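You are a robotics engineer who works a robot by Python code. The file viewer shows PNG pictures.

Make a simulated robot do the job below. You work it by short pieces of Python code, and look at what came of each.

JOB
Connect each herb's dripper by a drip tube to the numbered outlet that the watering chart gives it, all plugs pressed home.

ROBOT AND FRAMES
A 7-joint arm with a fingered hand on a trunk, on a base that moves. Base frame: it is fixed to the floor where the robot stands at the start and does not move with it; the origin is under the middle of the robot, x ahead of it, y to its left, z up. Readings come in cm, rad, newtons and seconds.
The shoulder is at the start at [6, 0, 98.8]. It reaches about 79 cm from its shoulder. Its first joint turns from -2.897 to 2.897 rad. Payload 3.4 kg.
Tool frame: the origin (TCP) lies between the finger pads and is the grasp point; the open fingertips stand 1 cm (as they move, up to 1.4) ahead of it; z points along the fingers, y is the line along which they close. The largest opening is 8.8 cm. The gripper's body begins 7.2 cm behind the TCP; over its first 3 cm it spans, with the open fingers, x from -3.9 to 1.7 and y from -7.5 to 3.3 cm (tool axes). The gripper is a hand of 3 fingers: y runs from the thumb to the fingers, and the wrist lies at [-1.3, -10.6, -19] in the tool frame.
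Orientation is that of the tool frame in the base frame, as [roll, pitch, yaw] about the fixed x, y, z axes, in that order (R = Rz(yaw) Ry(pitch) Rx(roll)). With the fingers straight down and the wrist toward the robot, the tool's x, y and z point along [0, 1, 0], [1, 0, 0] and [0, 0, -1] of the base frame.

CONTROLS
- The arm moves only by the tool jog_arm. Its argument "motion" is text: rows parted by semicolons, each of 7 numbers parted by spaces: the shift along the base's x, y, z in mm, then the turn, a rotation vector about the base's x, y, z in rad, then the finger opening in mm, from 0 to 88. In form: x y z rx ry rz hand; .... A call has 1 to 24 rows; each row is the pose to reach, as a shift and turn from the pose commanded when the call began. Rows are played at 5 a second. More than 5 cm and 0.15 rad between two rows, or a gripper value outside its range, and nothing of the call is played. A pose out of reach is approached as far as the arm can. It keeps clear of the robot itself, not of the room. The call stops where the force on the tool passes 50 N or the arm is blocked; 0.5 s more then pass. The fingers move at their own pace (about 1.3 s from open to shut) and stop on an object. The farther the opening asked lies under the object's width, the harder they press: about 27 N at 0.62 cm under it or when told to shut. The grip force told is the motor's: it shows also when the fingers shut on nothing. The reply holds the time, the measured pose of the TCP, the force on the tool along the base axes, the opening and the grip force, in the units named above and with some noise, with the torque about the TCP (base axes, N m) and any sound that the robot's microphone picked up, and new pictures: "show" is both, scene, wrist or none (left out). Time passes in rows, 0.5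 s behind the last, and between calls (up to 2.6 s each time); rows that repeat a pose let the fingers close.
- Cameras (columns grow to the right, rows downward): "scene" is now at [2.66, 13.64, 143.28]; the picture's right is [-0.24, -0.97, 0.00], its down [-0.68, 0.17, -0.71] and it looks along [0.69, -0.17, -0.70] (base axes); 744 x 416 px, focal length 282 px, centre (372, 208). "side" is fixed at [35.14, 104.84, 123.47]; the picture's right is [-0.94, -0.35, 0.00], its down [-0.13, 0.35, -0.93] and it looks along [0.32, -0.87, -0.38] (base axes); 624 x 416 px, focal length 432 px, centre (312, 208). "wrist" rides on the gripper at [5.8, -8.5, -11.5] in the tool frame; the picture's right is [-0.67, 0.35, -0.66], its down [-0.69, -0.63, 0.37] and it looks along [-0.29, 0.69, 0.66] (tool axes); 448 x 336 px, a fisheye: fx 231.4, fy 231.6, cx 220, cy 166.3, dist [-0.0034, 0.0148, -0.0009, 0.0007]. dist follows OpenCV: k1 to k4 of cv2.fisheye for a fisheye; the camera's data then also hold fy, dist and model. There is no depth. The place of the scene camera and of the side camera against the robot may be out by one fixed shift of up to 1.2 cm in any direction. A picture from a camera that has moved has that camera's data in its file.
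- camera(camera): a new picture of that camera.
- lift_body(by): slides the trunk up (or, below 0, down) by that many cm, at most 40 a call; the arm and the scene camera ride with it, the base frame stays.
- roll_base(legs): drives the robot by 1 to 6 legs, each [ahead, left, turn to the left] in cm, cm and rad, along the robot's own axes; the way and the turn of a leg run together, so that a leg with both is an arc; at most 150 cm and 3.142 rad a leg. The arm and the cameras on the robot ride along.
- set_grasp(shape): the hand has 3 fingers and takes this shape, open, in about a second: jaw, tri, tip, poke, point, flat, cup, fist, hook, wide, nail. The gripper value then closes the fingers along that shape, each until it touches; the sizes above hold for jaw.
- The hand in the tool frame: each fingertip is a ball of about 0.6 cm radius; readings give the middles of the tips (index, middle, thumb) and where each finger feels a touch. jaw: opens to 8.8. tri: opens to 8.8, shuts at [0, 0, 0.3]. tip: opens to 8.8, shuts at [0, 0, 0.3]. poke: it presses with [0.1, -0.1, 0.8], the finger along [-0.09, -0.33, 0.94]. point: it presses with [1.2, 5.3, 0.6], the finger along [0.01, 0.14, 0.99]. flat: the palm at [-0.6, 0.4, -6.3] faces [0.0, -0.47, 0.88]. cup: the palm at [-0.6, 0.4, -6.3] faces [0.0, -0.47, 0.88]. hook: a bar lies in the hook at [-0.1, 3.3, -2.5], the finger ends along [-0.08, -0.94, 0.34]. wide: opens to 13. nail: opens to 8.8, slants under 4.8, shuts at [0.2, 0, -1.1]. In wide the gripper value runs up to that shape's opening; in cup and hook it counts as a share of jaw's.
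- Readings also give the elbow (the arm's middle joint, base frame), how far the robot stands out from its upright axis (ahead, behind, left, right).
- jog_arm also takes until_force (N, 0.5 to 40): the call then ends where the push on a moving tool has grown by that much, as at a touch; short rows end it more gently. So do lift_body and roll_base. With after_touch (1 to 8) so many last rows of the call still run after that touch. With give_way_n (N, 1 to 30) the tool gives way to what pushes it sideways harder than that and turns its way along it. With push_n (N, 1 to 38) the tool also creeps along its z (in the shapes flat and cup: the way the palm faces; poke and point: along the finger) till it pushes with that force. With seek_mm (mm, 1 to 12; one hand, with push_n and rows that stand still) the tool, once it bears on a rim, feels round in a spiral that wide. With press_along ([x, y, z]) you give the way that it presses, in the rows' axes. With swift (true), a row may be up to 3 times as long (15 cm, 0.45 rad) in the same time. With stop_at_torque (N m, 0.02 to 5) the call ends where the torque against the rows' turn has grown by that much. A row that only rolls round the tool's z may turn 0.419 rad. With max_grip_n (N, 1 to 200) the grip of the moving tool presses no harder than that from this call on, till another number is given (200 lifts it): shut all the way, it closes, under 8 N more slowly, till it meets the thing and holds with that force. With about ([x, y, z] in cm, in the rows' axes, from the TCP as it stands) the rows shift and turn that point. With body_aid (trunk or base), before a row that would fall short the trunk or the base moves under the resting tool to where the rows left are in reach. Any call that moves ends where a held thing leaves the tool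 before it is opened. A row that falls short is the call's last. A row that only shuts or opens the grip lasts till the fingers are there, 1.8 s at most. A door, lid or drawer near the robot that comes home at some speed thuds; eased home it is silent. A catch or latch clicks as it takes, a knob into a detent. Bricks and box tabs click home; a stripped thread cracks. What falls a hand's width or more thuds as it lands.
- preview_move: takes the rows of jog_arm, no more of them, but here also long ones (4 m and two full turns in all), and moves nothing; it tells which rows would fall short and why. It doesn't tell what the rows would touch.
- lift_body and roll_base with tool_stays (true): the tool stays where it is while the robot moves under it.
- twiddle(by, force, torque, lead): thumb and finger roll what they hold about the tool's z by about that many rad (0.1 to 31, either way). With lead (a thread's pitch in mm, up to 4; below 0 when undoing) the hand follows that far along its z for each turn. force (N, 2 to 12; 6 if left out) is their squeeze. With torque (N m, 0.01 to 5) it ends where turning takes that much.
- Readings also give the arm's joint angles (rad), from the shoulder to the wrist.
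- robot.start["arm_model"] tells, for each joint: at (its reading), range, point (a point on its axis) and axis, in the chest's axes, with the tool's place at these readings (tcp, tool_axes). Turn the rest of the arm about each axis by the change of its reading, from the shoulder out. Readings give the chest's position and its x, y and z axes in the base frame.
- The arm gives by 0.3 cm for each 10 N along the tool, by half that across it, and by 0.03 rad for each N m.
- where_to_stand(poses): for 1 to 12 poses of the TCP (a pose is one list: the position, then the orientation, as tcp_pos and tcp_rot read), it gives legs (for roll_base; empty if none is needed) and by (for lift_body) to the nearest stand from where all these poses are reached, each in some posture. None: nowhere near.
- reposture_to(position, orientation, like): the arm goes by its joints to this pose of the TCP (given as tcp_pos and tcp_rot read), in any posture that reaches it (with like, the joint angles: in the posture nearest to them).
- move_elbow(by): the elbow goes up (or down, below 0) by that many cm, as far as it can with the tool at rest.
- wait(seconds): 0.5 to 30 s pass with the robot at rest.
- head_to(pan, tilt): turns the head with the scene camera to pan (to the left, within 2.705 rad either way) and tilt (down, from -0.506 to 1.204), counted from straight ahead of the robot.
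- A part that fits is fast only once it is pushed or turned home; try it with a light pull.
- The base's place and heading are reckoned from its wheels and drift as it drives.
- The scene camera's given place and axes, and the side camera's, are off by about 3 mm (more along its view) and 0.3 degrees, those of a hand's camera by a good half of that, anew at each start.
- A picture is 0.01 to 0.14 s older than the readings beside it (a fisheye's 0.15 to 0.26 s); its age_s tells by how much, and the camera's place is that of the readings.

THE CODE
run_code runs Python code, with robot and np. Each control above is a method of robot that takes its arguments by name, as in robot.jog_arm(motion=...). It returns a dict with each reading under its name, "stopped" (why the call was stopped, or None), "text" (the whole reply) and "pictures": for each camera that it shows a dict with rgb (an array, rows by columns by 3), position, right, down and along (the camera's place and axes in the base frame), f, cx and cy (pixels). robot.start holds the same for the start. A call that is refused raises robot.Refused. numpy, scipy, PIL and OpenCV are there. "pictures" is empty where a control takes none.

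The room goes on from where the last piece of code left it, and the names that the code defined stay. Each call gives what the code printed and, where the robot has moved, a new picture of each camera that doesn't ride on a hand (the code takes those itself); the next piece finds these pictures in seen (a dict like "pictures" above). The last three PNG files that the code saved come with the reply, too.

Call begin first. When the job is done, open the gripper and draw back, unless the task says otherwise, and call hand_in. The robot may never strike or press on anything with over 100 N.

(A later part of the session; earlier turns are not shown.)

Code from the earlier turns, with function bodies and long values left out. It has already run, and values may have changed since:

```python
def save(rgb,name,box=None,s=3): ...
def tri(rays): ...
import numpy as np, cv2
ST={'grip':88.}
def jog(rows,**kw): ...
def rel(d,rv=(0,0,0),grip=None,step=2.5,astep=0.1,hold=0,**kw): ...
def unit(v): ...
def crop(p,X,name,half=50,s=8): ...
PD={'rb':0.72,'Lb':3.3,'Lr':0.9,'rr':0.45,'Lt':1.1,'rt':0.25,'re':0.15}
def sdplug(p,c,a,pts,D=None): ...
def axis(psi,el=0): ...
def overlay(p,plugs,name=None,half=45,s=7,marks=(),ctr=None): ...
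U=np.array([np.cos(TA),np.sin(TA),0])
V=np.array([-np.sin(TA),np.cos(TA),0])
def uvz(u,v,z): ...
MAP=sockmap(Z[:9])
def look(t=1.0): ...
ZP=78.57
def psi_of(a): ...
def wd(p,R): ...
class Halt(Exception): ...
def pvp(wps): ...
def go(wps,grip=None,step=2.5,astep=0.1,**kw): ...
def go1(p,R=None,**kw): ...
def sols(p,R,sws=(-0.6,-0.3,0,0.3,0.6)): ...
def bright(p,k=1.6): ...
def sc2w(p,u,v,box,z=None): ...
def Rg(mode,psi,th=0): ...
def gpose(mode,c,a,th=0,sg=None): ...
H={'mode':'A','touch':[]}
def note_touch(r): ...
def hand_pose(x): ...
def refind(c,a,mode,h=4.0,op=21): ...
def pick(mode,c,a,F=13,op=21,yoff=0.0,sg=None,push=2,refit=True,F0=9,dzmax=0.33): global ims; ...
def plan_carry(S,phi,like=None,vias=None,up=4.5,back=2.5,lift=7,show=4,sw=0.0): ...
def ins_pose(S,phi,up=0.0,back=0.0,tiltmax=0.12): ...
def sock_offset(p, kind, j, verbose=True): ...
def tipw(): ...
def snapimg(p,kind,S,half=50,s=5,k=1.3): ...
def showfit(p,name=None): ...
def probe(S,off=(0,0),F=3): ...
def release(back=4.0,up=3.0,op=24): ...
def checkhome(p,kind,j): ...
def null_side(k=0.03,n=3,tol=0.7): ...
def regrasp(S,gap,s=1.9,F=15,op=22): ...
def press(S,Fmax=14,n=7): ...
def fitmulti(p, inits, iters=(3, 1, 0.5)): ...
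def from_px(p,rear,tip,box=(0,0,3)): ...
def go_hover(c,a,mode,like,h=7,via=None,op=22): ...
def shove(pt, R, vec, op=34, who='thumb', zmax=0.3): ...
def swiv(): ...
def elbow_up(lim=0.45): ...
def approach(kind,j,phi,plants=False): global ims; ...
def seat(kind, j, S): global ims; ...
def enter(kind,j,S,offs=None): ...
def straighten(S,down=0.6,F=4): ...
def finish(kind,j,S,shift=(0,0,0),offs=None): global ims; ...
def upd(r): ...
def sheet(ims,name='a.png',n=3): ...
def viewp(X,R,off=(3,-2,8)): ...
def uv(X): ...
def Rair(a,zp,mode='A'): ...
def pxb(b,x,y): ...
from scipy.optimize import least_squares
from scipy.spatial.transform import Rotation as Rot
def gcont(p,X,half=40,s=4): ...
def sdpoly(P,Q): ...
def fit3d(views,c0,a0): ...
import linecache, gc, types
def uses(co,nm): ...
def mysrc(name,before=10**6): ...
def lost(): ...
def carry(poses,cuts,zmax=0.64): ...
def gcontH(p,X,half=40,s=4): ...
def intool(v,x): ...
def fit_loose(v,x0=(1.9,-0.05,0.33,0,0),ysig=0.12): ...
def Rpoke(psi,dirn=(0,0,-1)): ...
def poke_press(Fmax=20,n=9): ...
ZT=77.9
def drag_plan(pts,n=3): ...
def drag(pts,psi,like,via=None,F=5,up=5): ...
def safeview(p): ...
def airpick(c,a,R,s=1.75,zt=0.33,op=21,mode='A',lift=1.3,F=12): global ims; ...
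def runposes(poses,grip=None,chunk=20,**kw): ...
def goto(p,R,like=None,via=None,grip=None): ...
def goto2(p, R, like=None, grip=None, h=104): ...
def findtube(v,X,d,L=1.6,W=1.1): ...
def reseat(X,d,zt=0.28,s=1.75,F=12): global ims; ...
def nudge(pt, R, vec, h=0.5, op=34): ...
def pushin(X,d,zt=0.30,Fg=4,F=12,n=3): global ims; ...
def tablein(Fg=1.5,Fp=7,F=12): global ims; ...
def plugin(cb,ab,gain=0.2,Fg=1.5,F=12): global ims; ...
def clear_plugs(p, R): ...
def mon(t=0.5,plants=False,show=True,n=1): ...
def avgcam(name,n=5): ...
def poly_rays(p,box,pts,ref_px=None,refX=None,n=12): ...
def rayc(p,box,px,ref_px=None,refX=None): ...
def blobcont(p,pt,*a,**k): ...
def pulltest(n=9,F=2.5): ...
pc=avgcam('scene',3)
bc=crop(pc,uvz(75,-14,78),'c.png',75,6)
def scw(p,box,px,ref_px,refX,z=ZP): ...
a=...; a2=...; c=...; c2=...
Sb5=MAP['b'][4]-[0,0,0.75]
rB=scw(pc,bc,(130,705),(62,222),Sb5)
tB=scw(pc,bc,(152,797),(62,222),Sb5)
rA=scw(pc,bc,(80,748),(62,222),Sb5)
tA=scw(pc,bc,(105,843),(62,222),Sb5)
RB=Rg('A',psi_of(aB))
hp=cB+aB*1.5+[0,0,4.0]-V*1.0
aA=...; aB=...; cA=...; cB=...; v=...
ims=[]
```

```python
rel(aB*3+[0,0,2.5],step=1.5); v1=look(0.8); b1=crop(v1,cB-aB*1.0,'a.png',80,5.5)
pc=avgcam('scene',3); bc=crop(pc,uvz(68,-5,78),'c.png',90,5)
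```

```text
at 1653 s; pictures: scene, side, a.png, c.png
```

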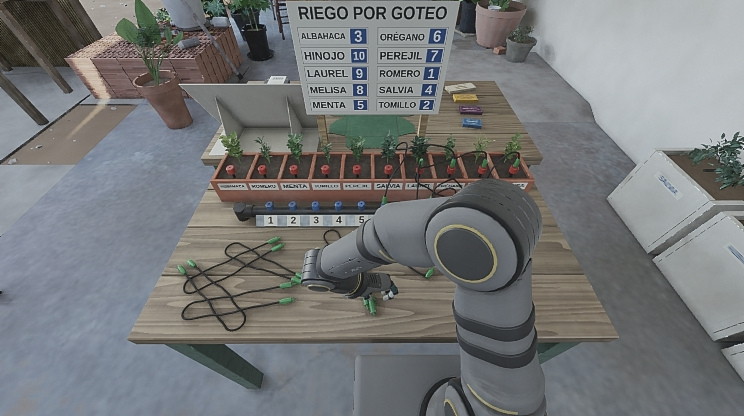

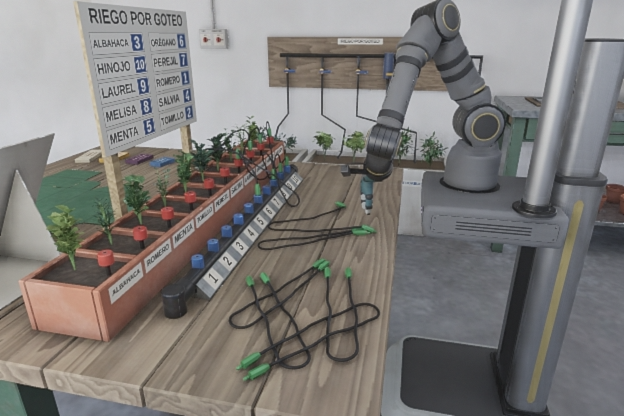

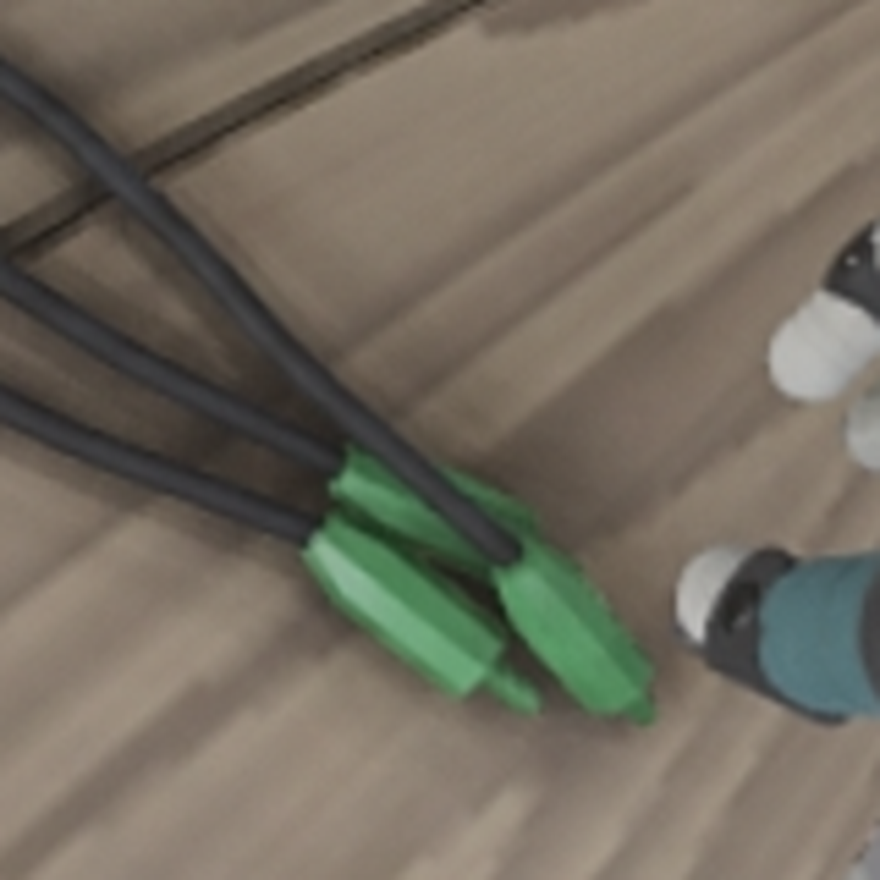

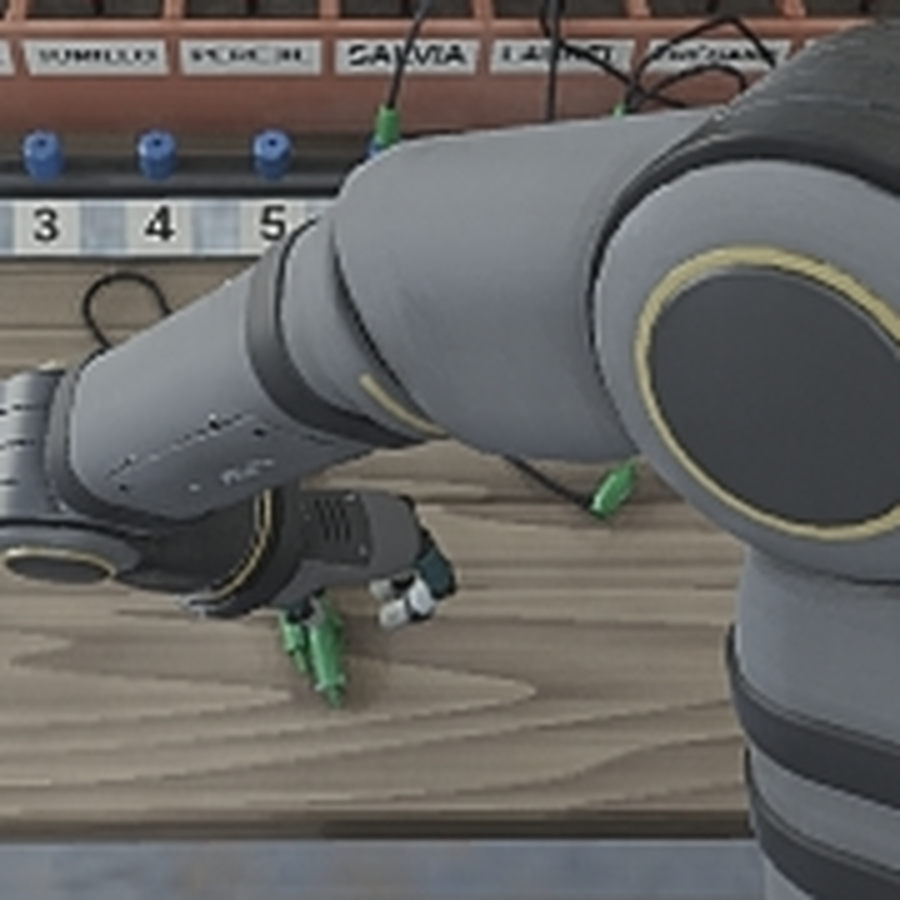

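```python
print(mysrc('gcont')); print(mysrc('sdplug'))
def fitall(views,plugs,flat,ctr=None,scales=(4,1.5,0.6)):
    # joint fit of several plugs in several views; flat[i]: lies on the table
    n=len(plugs); E=[(unit(np.cross(a_,[0.05,0.1,1])),) for c_,a_ in plugs]; E=[(e[0],np.cross(p_[1],e[0])) for e,p_ in zip(E,plugs)]
    def ca(x):
        o=[]
        for i,(c_,a_) in enumerate(plugs):
            y=x[5*i:5*i+5]
            if flat[i]: o.append((np.r_[c_[:2]+y[:2],ZP],axis(psi_of(a_)+y[3])))
            else: o.append((c_+y[:3],unit(a_+E[i][0]*y[3]+E[i][1]*y[4])))
        return o
    conts=[gcont(v) for v in views]
    def res(x,cs): 
        P=ca(x); return [np.min([sdplug(v,c_,a_,q) for c_,a_ in P],0) for v,q in zip(views,cs)]
    x=np.zeros(5*n)
    for sc_ in scales:
        cs=[q[np.abs(r_)<sc_*2+2][::2] for q,r_ in zip(conts,res(x,conts))]
        s=least_squares(lambda x:np.r_[np.concatenate(res(x,cs)),x*0.5],x,loss='cauchy',f_scale=sc_,x_scale=0.1); x=s.x
    P=ca(x); print('fitall',[(uv(c_),uv(a_)) for c_,a_ in P],np.median(np.abs(s.fun)).round(2)); return P
R0=ST['R']; mid=sc2w(v1,570,630,b1,79.0)
try:
    Rb=Rg('A',psi_of(aB)+0.75); pv=viewp(mid,Rb,(3,-2,7)); print(uv(pv),sols(pv,Rb,(0,)))
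    go1(pv,Rb); v2=look(0.8); b2=crop(v2,mid,'a.png',60,7)
    Rb=Rg('A',psi_of(aB)-0.5); pv=viewp(mid,Rb,(3,-2,7)); go1(pv,Rb); v3=look(0.8); b3=crop(v3,mid,'b.png',60,7)
except Halt as e: print('HALT',e)
```

```text
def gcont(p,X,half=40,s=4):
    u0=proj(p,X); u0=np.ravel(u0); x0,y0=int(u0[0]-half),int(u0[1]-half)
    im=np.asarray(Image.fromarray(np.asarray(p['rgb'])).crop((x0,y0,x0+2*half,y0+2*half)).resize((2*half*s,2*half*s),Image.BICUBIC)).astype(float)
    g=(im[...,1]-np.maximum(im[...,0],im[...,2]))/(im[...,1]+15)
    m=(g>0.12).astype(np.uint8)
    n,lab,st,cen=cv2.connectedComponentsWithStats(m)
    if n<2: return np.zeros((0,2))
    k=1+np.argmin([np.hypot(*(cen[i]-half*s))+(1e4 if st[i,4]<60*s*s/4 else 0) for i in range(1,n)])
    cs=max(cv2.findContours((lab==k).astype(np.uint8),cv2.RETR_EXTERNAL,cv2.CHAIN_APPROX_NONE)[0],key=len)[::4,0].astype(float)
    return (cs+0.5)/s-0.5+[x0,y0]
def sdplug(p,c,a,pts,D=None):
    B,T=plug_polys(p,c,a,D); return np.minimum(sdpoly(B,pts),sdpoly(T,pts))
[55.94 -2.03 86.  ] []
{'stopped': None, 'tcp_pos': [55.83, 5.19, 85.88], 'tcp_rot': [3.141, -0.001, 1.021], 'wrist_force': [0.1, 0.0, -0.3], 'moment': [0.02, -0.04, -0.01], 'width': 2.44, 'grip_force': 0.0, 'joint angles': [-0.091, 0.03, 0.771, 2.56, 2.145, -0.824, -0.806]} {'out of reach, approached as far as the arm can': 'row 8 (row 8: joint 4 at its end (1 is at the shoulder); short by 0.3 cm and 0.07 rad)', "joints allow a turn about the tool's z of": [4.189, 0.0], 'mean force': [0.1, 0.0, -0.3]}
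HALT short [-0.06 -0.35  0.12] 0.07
at 1655 s; pictures: scene, side
```

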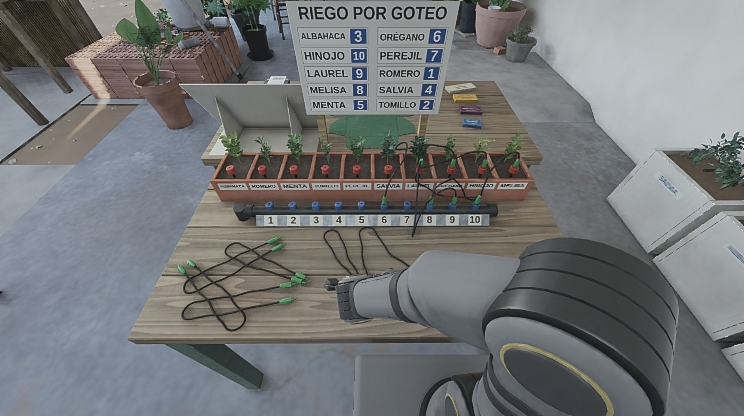

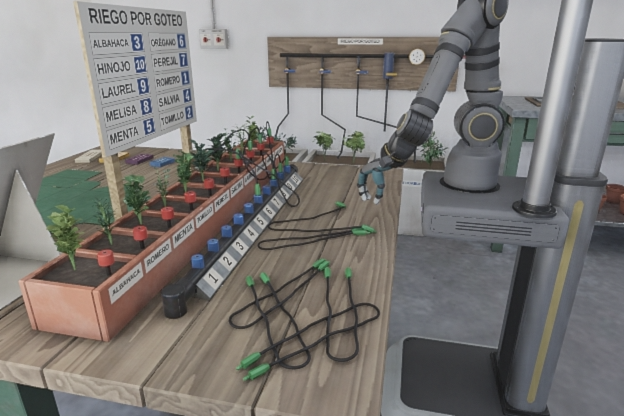

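```python
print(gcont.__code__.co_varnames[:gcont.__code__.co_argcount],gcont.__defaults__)
v2=look(0.8); b2=crop(v2,mid,'a.png',60,7)
try:
    Rb=Rg('A',psi_of(aB)-0.45); pv=viewp(mid,Rb,(3,-2,7)); print(sols(pv,Rb,(0,))); go1(pv,Rb); v3=look(0.8); b3=crop(v3,mid,'b.png',60,7); print(ST['q'],swiv())
except Halt as e: print('HALT',e)
```

```text
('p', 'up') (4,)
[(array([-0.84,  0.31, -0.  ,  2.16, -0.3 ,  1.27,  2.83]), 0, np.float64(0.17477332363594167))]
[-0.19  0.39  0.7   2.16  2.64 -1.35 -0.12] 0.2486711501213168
at 1660 s; pictures: scene, side, a.png, b.png
```

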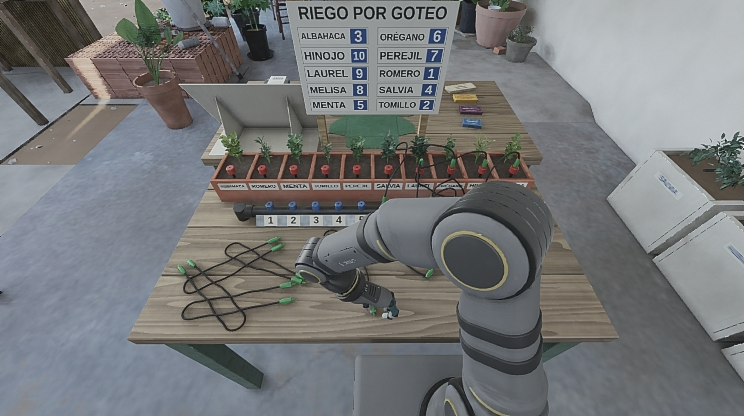

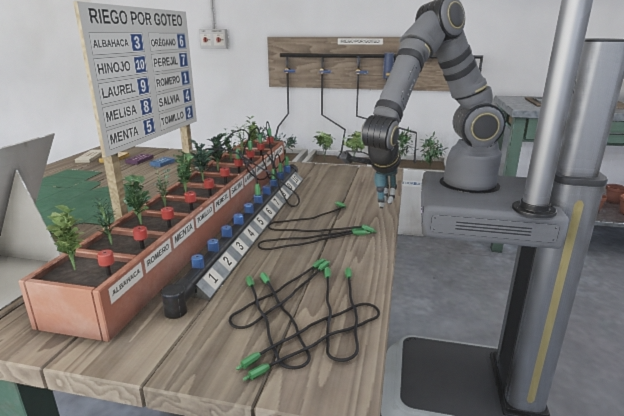

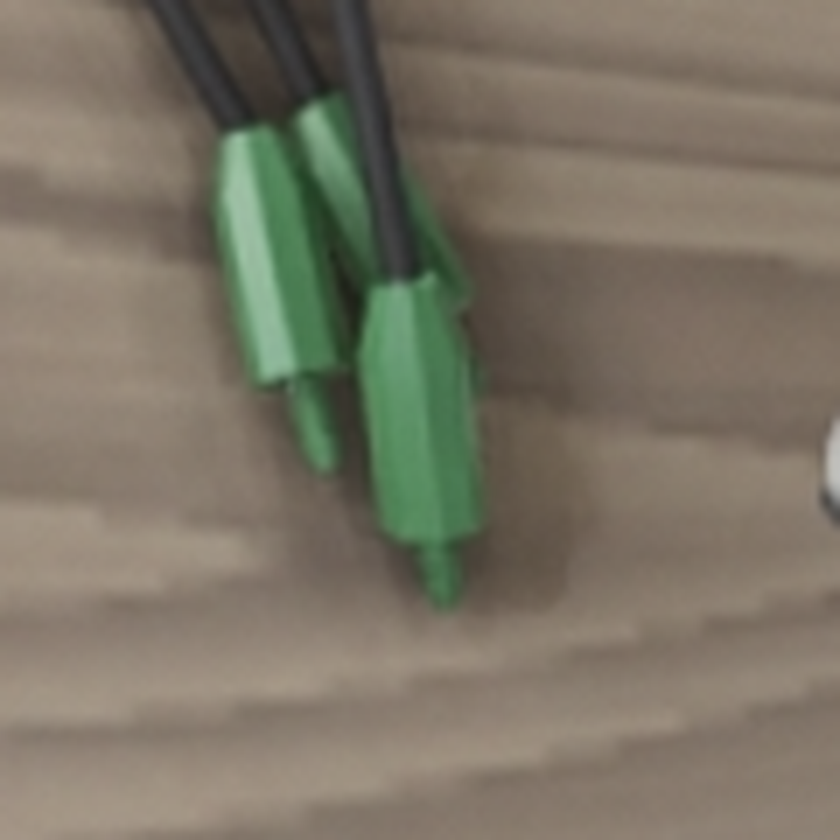

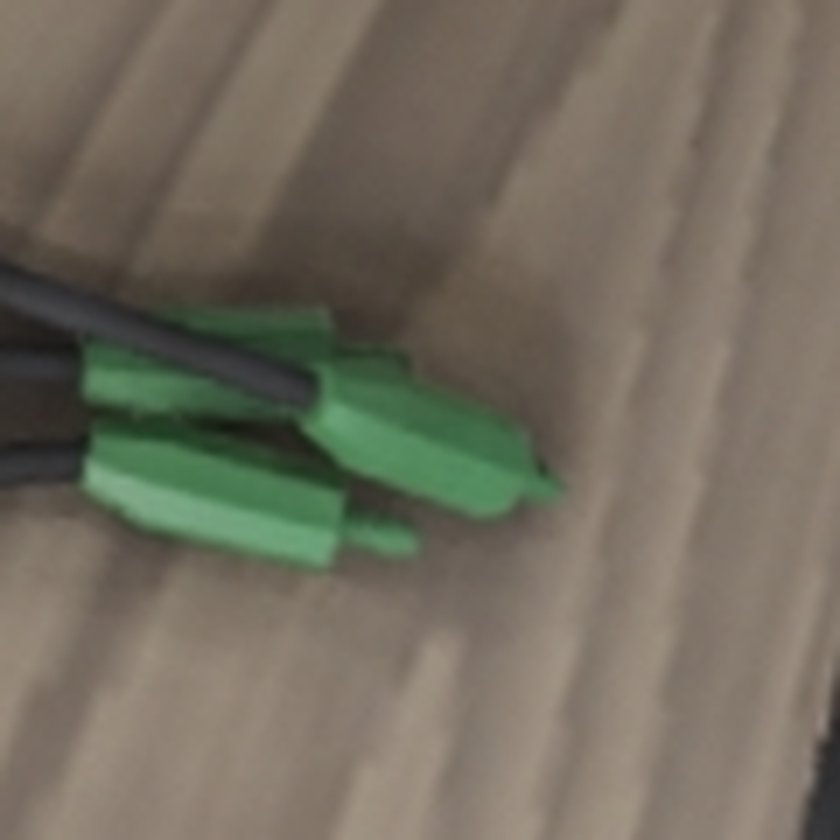

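```python
rear,e1=tri([rayc(v1,b1,(510,555)),rayc(v2,b2,(400,282)),rayc(v3,b3,(318,392))]); tip,e2=tri([rayc(v1,b1,(648,718)),rayc(v2,b2,(444,606)),rayc(v3,b3,(562,490))])
print(uv(rear),uv(tip),e1,e2,np.linalg.norm(tip-rear))
a0=unit(tip-rear); c0=(rear+tip)/2+a0*0.94
PA=from_px(v2,(243,128),(326,474),b2); PB=from_px(v2,(315,98),(480,385),b2)
(c,a),(cA,aA),(cB,aB)=fitall([v1,v2,v3],[(c0,a0),PA,PB],[False,True,True])
sheet([overlay(bright(v,1.3),[(c,a),(cA,aA),(cB,aB)],None,half=50,s=5) for v in (v1,v2,v3)],'a.png')
def rel_plugs(gp,R,others):
    for c_,a_ in others: print('   tip',R.T@(c_+a_*1.08-gp),'face',R.T@(c_-gp),'rear',R.T@(c_-a_*2.96-gp))
for lean in (0,0.2,0.35):
    R=Rair(a,[0,0,-1])@Rot.from_rotvec([lean,0,0]).as_matrix(); gp=c-R@np.array([-1.7,-0.05,0.3]); print(lean,[round((gp+R@np.array(t))[2]-ZT,2) for t in ([0.5,1.6,0.3],[-0.9,1.6,0.3],[0,-1.7,0.3])]); rel_plugs(gp,R,[(cA,aA),(cB,aB)])
```

```text
[57.49  2.09 79.85] [53.84  1.24 78.31] [0.11225283857308747, 0.03924657158508009, 0.07431142861910198] [0.0945179017953015, 0.027510220968303627, 0.07222484085584548] 4.048180319326897
fitall [(array([54.87,  1.56, 78.99]), array([-0.83, -0.26, -0.49])), (array([56.52,  2.97, 78.57]), array([-0.97, -0.23,  0.  ])), (array([57.33,  1.26, 78.57]), array([-0.84, -0.54,  0.  ]))] 0.63
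0 [np.float64(2.16), np.float64(1.48), np.float64(1.92)]
   tip [-1.1  -0.98  1.12] face [-0.16 -0.9   1.64] rear [ 2.42 -0.71  3.09]
   tip [-0.84  1.25  1.26] face [0.07 0.97 1.77] rear [2.56 0.21 3.17]
0.2 [np.float64(1.88), np.float64(1.19), np.float64(2.21)]
   tip [-1.1  -0.8   1.28] face [-0.16 -0.62  1.79] rear [ 2.42 -0.14  3.16]
   tip [-0.84  1.42  0.98] face [0.07 1.25 1.54] rear [2.56 0.77 3.06]
0.35 [np.float64(1.67), np.float64(0.99), np.float64(2.41)]
   tip [-1.1  -0.64  1.38] face [-0.16 -0.39  1.85] rear [2.42 0.29 3.14]
   tip [-0.84  1.5   0.76] face [0.07 1.42 1.33] rear [2.56 1.17 2.91]
at 1660 s; pictures: a.png
```

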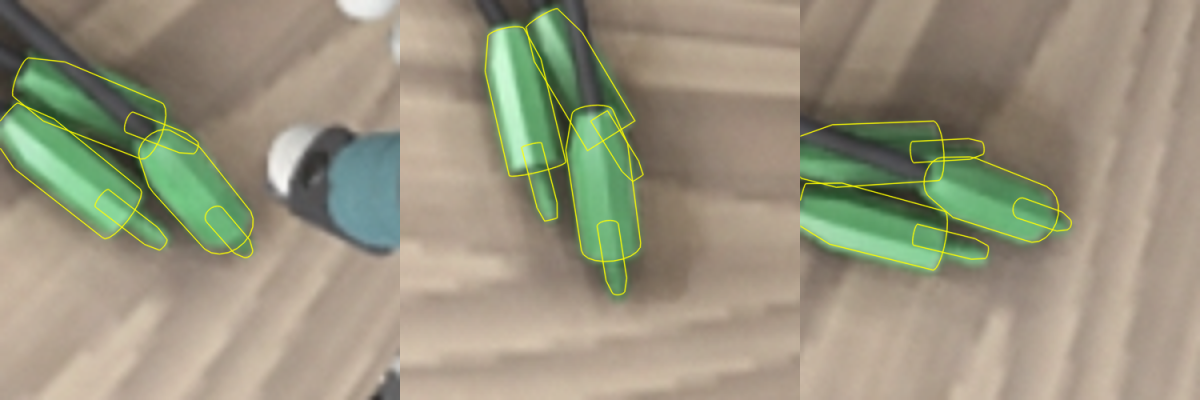

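```python
import re
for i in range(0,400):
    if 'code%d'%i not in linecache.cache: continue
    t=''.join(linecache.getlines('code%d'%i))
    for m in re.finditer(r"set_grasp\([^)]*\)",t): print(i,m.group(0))
print(PD,ZP,ZT)
print(mysrc('plug_polys'))
```

```text
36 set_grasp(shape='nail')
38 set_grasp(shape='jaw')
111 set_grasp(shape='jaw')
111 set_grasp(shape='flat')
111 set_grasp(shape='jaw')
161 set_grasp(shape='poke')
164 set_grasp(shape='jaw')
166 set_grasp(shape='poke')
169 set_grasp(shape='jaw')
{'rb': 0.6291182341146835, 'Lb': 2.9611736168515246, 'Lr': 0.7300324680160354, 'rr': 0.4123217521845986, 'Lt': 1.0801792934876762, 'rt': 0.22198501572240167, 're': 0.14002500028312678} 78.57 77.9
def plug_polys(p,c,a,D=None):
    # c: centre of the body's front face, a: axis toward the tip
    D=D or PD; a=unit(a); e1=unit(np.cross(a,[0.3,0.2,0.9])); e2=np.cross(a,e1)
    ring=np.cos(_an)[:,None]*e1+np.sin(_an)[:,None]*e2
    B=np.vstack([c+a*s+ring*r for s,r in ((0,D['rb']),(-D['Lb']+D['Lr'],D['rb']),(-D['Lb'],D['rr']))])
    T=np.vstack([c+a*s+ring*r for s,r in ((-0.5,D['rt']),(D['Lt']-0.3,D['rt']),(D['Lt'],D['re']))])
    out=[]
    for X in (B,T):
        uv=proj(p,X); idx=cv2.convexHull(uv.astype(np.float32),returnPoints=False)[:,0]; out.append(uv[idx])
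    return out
at 1660 s; pictures: none, as the robot has not moved
```

```python
P=fitall([v1,v2,v3],[(c0,a0),(cA,aA),(cB,aB)],[False,False,False],scales=(1.5,0.6,0.4))
sheet([overlay(bright(v,1.3),P,None,half=50,s=5) for v in (v1,v2,v3)],'b.png')
c,a=P[0]
R=Rair(a,[0,0,-1]); gp=c-R@np.array([-1.65,-0.05,0.3]); rel_plugs(gp,R,P[1:]); print(sols(gp,R,(-0.35,0,0.35)),wd(gp,R)); print(pvp([(gp-R[:,2]*5,R),(gp,R)]))
```

```text
fitall [(array([54.85,  1.54, 78.95]), array([-0.82, -0.27, -0.5 ])), (array([56.54,  3.25, 79.39]), array([-0.96, -0.14,  0.26])), (array([57.28,  1.52, 79.14]), array([-0.88, -0.42,  0.22]))] 0.43
   tip [-0.34 -1.33  0.23] face [ 0.41 -1.15  0.98] rear [ 2.46 -0.67  3.06]
   tip [-0.34  0.85  0.56] face [0.44 0.72 1.29] rear [2.58 0.34 3.29]
[(array([-1.79,  0.58, -0.65,  2.45, -0.8 ,  0.63, -2.91]), -0.35, np.float64(0.08886091446629418)), (array([-1.79,  0.58, -0.65,  2.45,  2.34, -0.63,  0.23]), -0.35, np.float64(0.11588513530966571)), (array([-1.12,  0.46, -0.  ,  2.45, -1.16,  0.88, -2.67]), 0, np.float64(0.115895105538522)), (array([-1.12,  0.46, -0.  ,  2.45,  1.98, -0.88,  0.47]), 0, np.float64(0.115895105538522)), (array([-0.45,  0.58,  0.64,  2.45, -1.39,  1.17, -2.57]), 0.35, np.float64(0.11578594483497451)), (array([-0.45,  0.58,  0.64,  2.45,  1.75, -1.17,  0.58]), 0.35, np.float64(0.11578594483497451))] 26.23602514183605
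every row is in reach
at 1660 s; pictures: scene, side, b.png
```

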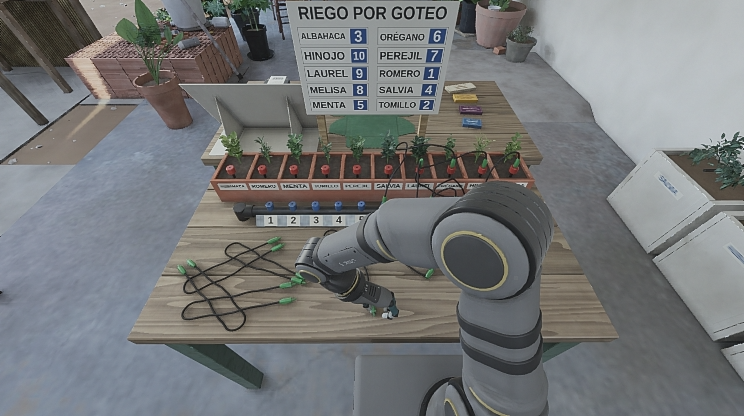

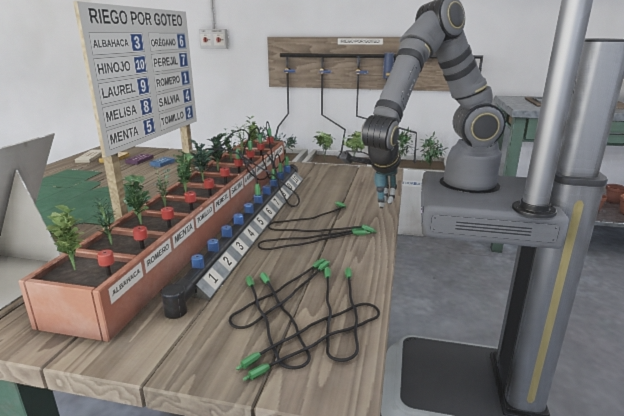

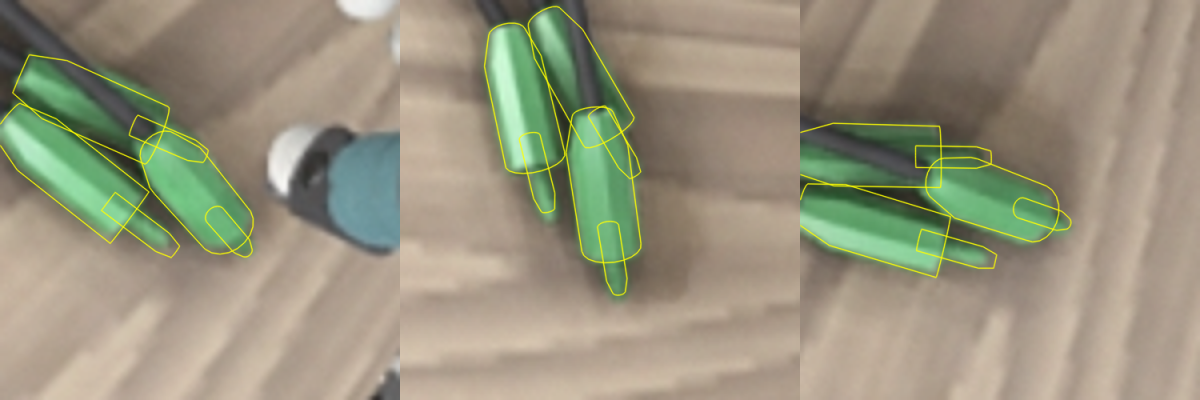

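```python
c=c0+v1['along']*0.15; a=a0.copy(); print(uv(c),uv(a))
R=Rair(a,[0,0,-1]); gp=c-R@np.array([-1.65,-0.05,0.3]); rel_plugs(gp,R,[(cA,aA),(cB,aB)])
try:
    go1(gp-R[:,2]*4,R,grip=20); go1(gp-R[:,2]*1.2,R,step=1.2); v=look(0.8); ims=[overlay(bright(v,1.3),[(c,a)],None,half=36,s=6)]
    d=gp-ST['p']; lat=d-R[:,2]*(d@R[:,2])
    r=jog([list((lat+R[:,2]*0.3)*10)+[0,0,0,20]]+[list((lat+R[:,2]*(0.3+0.08*(i+1)))*10)+[0,0,0,20] for i in range(12)],until_force=2.0); v=look(0.7)
    print(r['stopped'],'in tool',ST['R'].T@(c-ST['p']),r.get('touch'),ST['r'].get('touch'),ST['r']['mean force']); ims.append(intool(v,[1.65,-0.1,0.3,0,0]))
except Halt as e: print('HALT',e)
sheet(ims,'a.png'); crop(avgcam('side',3),c,'b.png',22,18)
```

```text
[54.8   1.35 78.63] [-0.9  -0.21 -0.38]
   tip [-0.78 -1.23  0.72] face [ 0.22 -1.24  1.13] rear [ 2.96 -1.26  2.25]
   tip [-0.35  0.97  0.89] face [0.59 0.61 1.28] rear [ 3.17 -0.36  2.34]
None in tool [-1.78  0.01  0.22] None None [-0.34, 0.01, -0.04]
at 1667 s; pictures: scene, side, a.png, b.png
```

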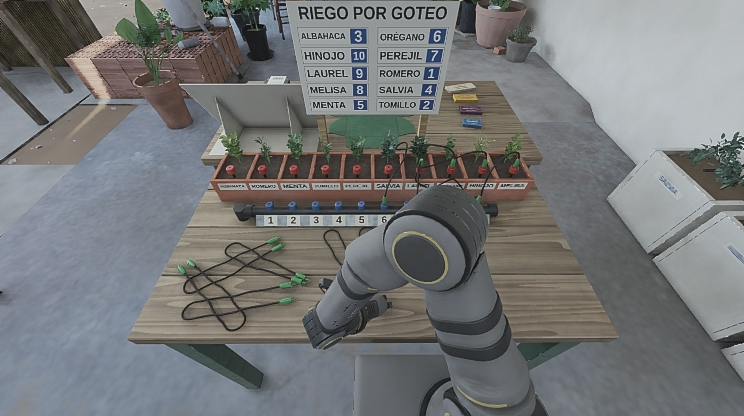

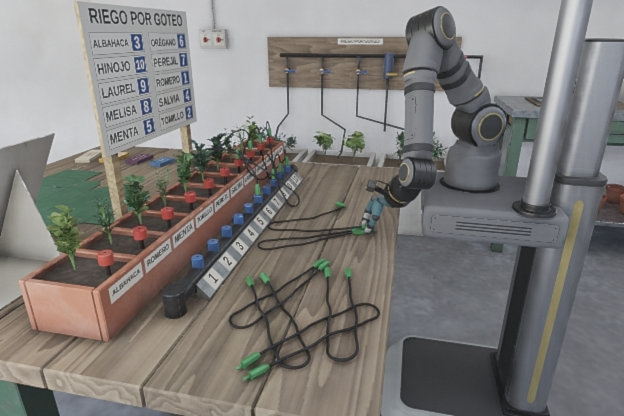

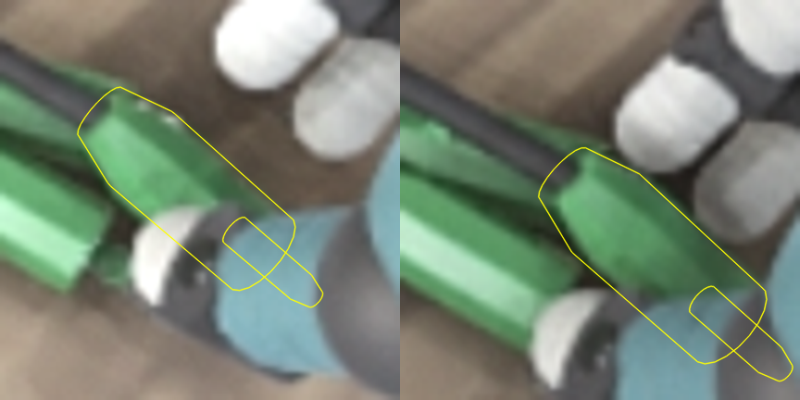

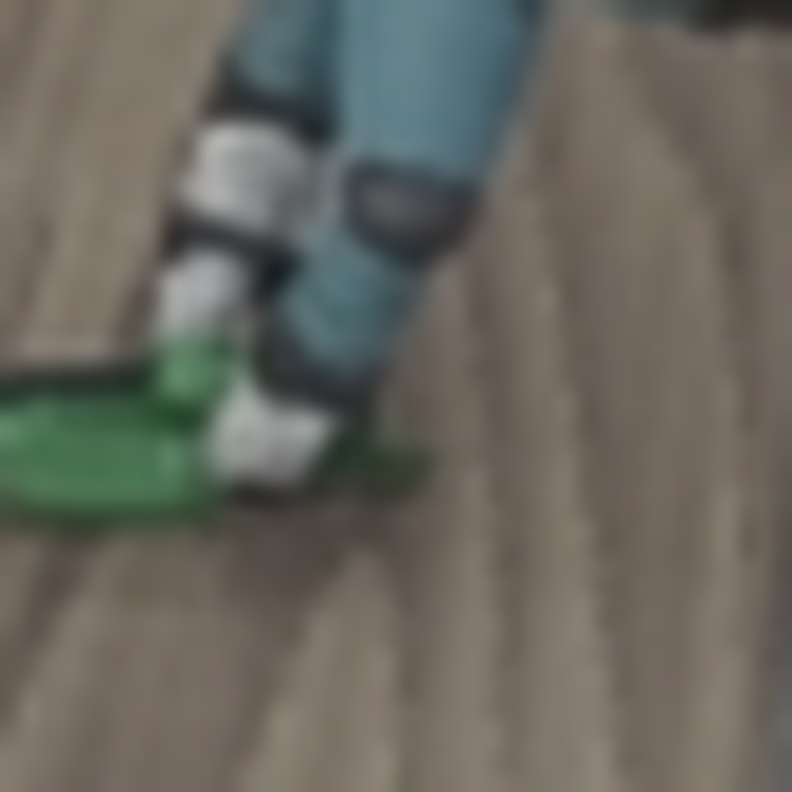

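```python
def lost():
    r=ST['r']; t=r.get('touch')
    if r['width']<0.15 and not (t and all(x is not None for x in t)):
        jog([[0,0,0,0,0,0,24]]*3); raise Halt('plug lost')
try:
    R=ST['R']; rel(R@np.array([-0.2,-0.05,0.03]),step=0.3,until_force=2); v=look(0.6); ims=[intool(v,[1.7,-0.1,0.3,0,0])]
    r=jog([[0,0,0,0,0,0,4]]*2,max_grip_n=9); print('shut',r['width'],r.get('touch'))
    if not r.get('touch'): jog([[0,0,0,0,0,0,22]]*3); raise Halt('no hold')
    H.update(mode='A',touch=[],x=np.array([1.7,-0.1,0.3,0.02,0.]),snap=False); note_touch(r)
    r=rel([0,0,2.5],step=0.5,grip=0); note_touch(r); mon(0.5); lost()
    r=rel(U*3+[0,0,2.0],step=1,grip=0); mon(0.5); lost()
    r=jog([[0,0,0,0,0,0,0]]*2,max_grip_n=12); note_touch(r); mon(0.5,n=2); lost()
except Halt as e: print('HALT',e)
sheet(ims+[showfit(ST['w'])],'a.png')
```

```text
shut 1.09 [[0.39, 0.62, 0.29], [-0.89, 0.61, 0.25], [-0.05, -0.61, 0.17]]
t 1672 w 1.01 g 9.4 x [ 1.75 -0.01  0.36  0.01 -0.03  0.14] tip [-2.82 -0.05  0.45] (0.23, 54, np.float64(-0.02), np.float64(-0.02)) 
t 1674 w 1.01 g 8.8 x [ 1.76 -0.01  0.35  0.02 -0.02  0.22] tip [-2.84 -0.05  0.41] (0.23, 54, np.float64(-0.01), np.float64(-0.01)) 
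t 1675 w 0.87 g 11.8 x [ 1.74 -0.01  0.34  0.   -0.04  0.18] tip [-2.82 -0.02  0.45] (0.22, 55, np.float64(-0.02), np.float64(-0.03))
at 1675 s; pictures: scene, side, a.png
```

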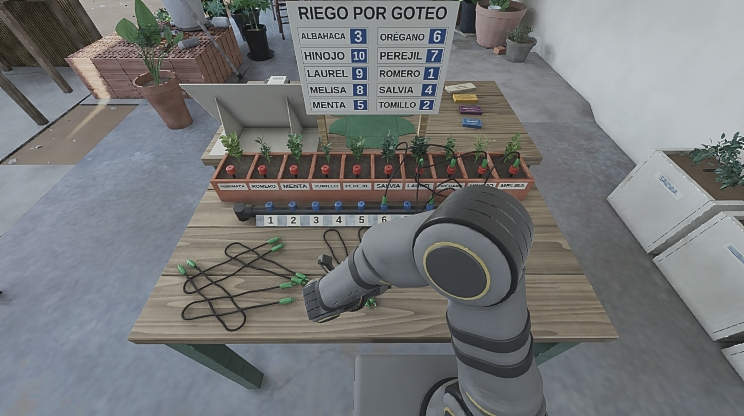

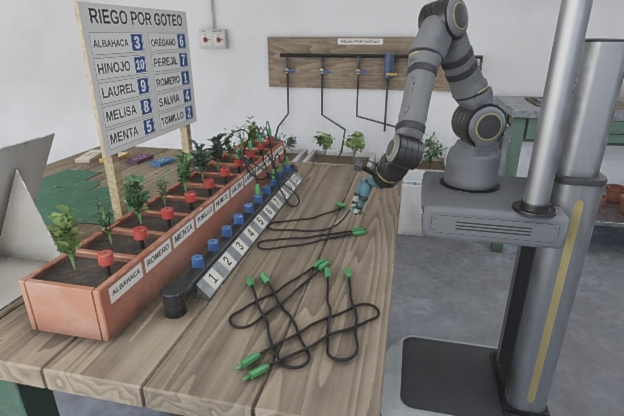

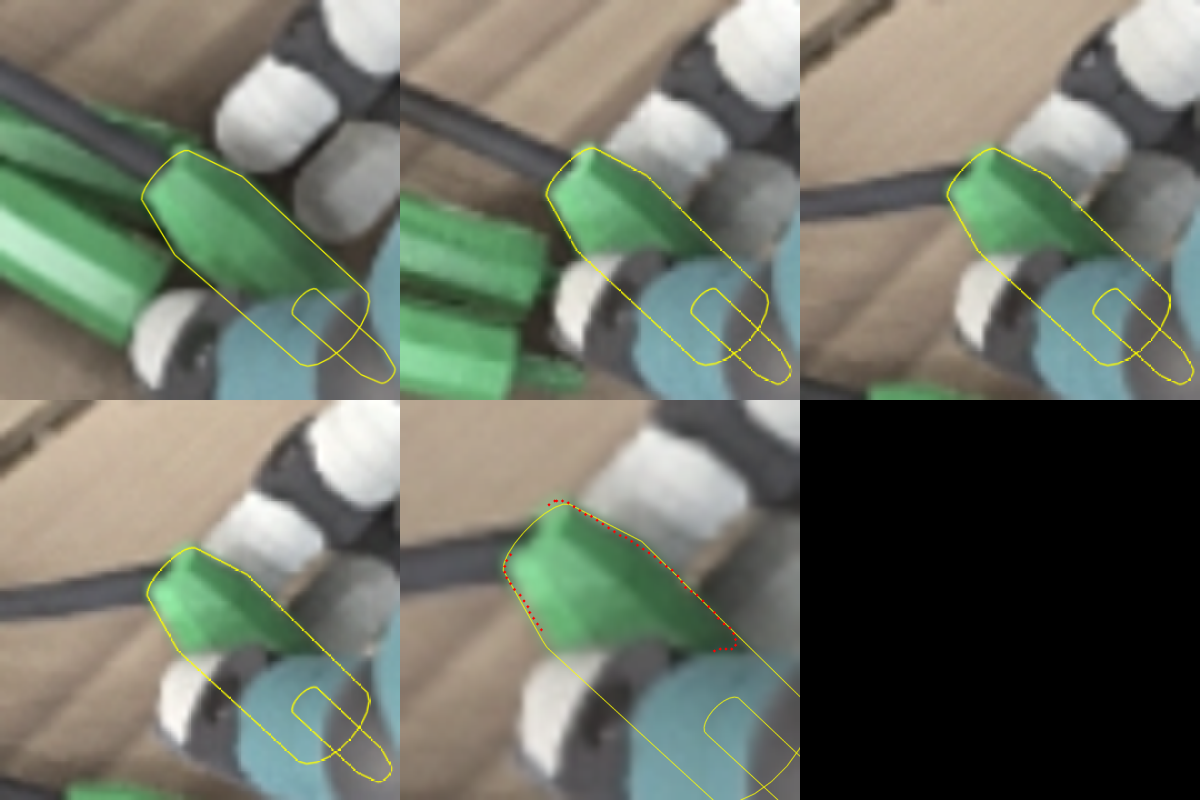

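```python
THMIN=0.0; S=MAP['b'][6]+0.0; ims=[]; print(ST['q'],swiv())
poses=plan_carry(S+V*1.0,0.15,like=[0.86,-1.39,1.36],lift=4,up=5,back=3.0,vias=[uvz(71,-4,92)])
print(len(poses))
```

```text
[-0.36  0.4   0.61  2.33  2.04 -1.12  0.14] 0.22594550310340425
0 [58.49  8.79 86.  ] plug [-0.84 -0.3  -0.45] low 85.1 [-0.2   0.32  0.78  2.37  2.04 -1.12  0.14]
4 [63.82  7.04 89.68] plug [-0.69 -0.22 -0.69] low 88.9 [-0.2   0.28  0.7   2.41  1.8  -1.17  0.39]
8 [70.96  4.73 92.  ] plug [-0.44 -0.15 -0.88] low 91.5 [-0.43  0.38  0.31  2.35  1.48 -1.24  0.72]
12 [77.78  2.81 92.03] plug [-0.19 -0.09 -0.98] low 89.9 [-0.46  0.59  0.08  2.22  1.16 -1.3   1.06]
15 [82.9   1.37 92.05] plug [-0.  0. -1.] low 86.5 [-0.4   0.76 -0.    2.08  0.92 -1.35  1.31]
clear 9.6
every row is in reach
16
at 1675 s; pictures: scene, side
```

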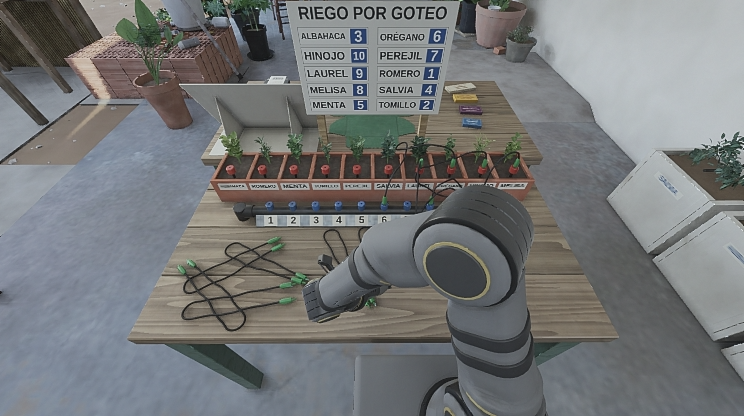

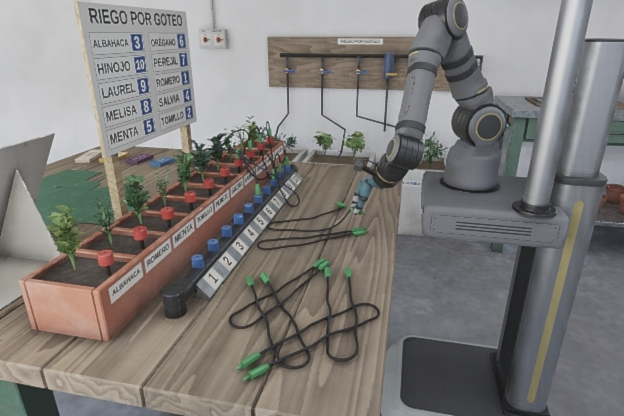

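```python
try:
    carry(poses,[6,11]); p=mon(0.7); d=sock_offset(p,'b',6)
except Halt as e: print('HALT',e)
sheet(ims,'a.png'); save(ST['w']['rgb'],'b.png',None,2.2); crop(avgcam('scene',3),S,'c.png',75,6)
```

```text
t 1677 w 0.87 g 11.8 x [ 1.72 -0.01  0.33  0.   -0.02  0.19] tip [-2.8  -0.02  0.4 ] (0.2, 58, np.float64(-0.02), np.float64(-0.02)) 
t 1680 w 0.87 g 12.0 x [ 1.68  0.    0.36  0.01 -0.03  0.05] tip [-2.76 -0.02  0.45] (0.18, 66, np.float64(0.0), np.float64(-0.02)) 
t 1682 w 0.69 g 11.3 x [ 1.71 -0.    0.43  0.01 -0.01 -0.09] tip [-2.79 -0.03  0.47] (0.29, 63, np.float64(0.0), np.float64(-0.0)) 
t 1682 w 0.69 g 12.0 x [ 1.72 -0.01  0.42  0.   -0.03 -0.16] tip [-2.8  -0.02  0.51] (0.33, 63, np.float64(-0.01), np.float64(-0.02)) 
   offset [-0.02  0.12 -0.07] holes ['b6'] outlines ['b6'] 0.17
at 1682 s; pictures: scene, side, a.png, b.png, c.png
```

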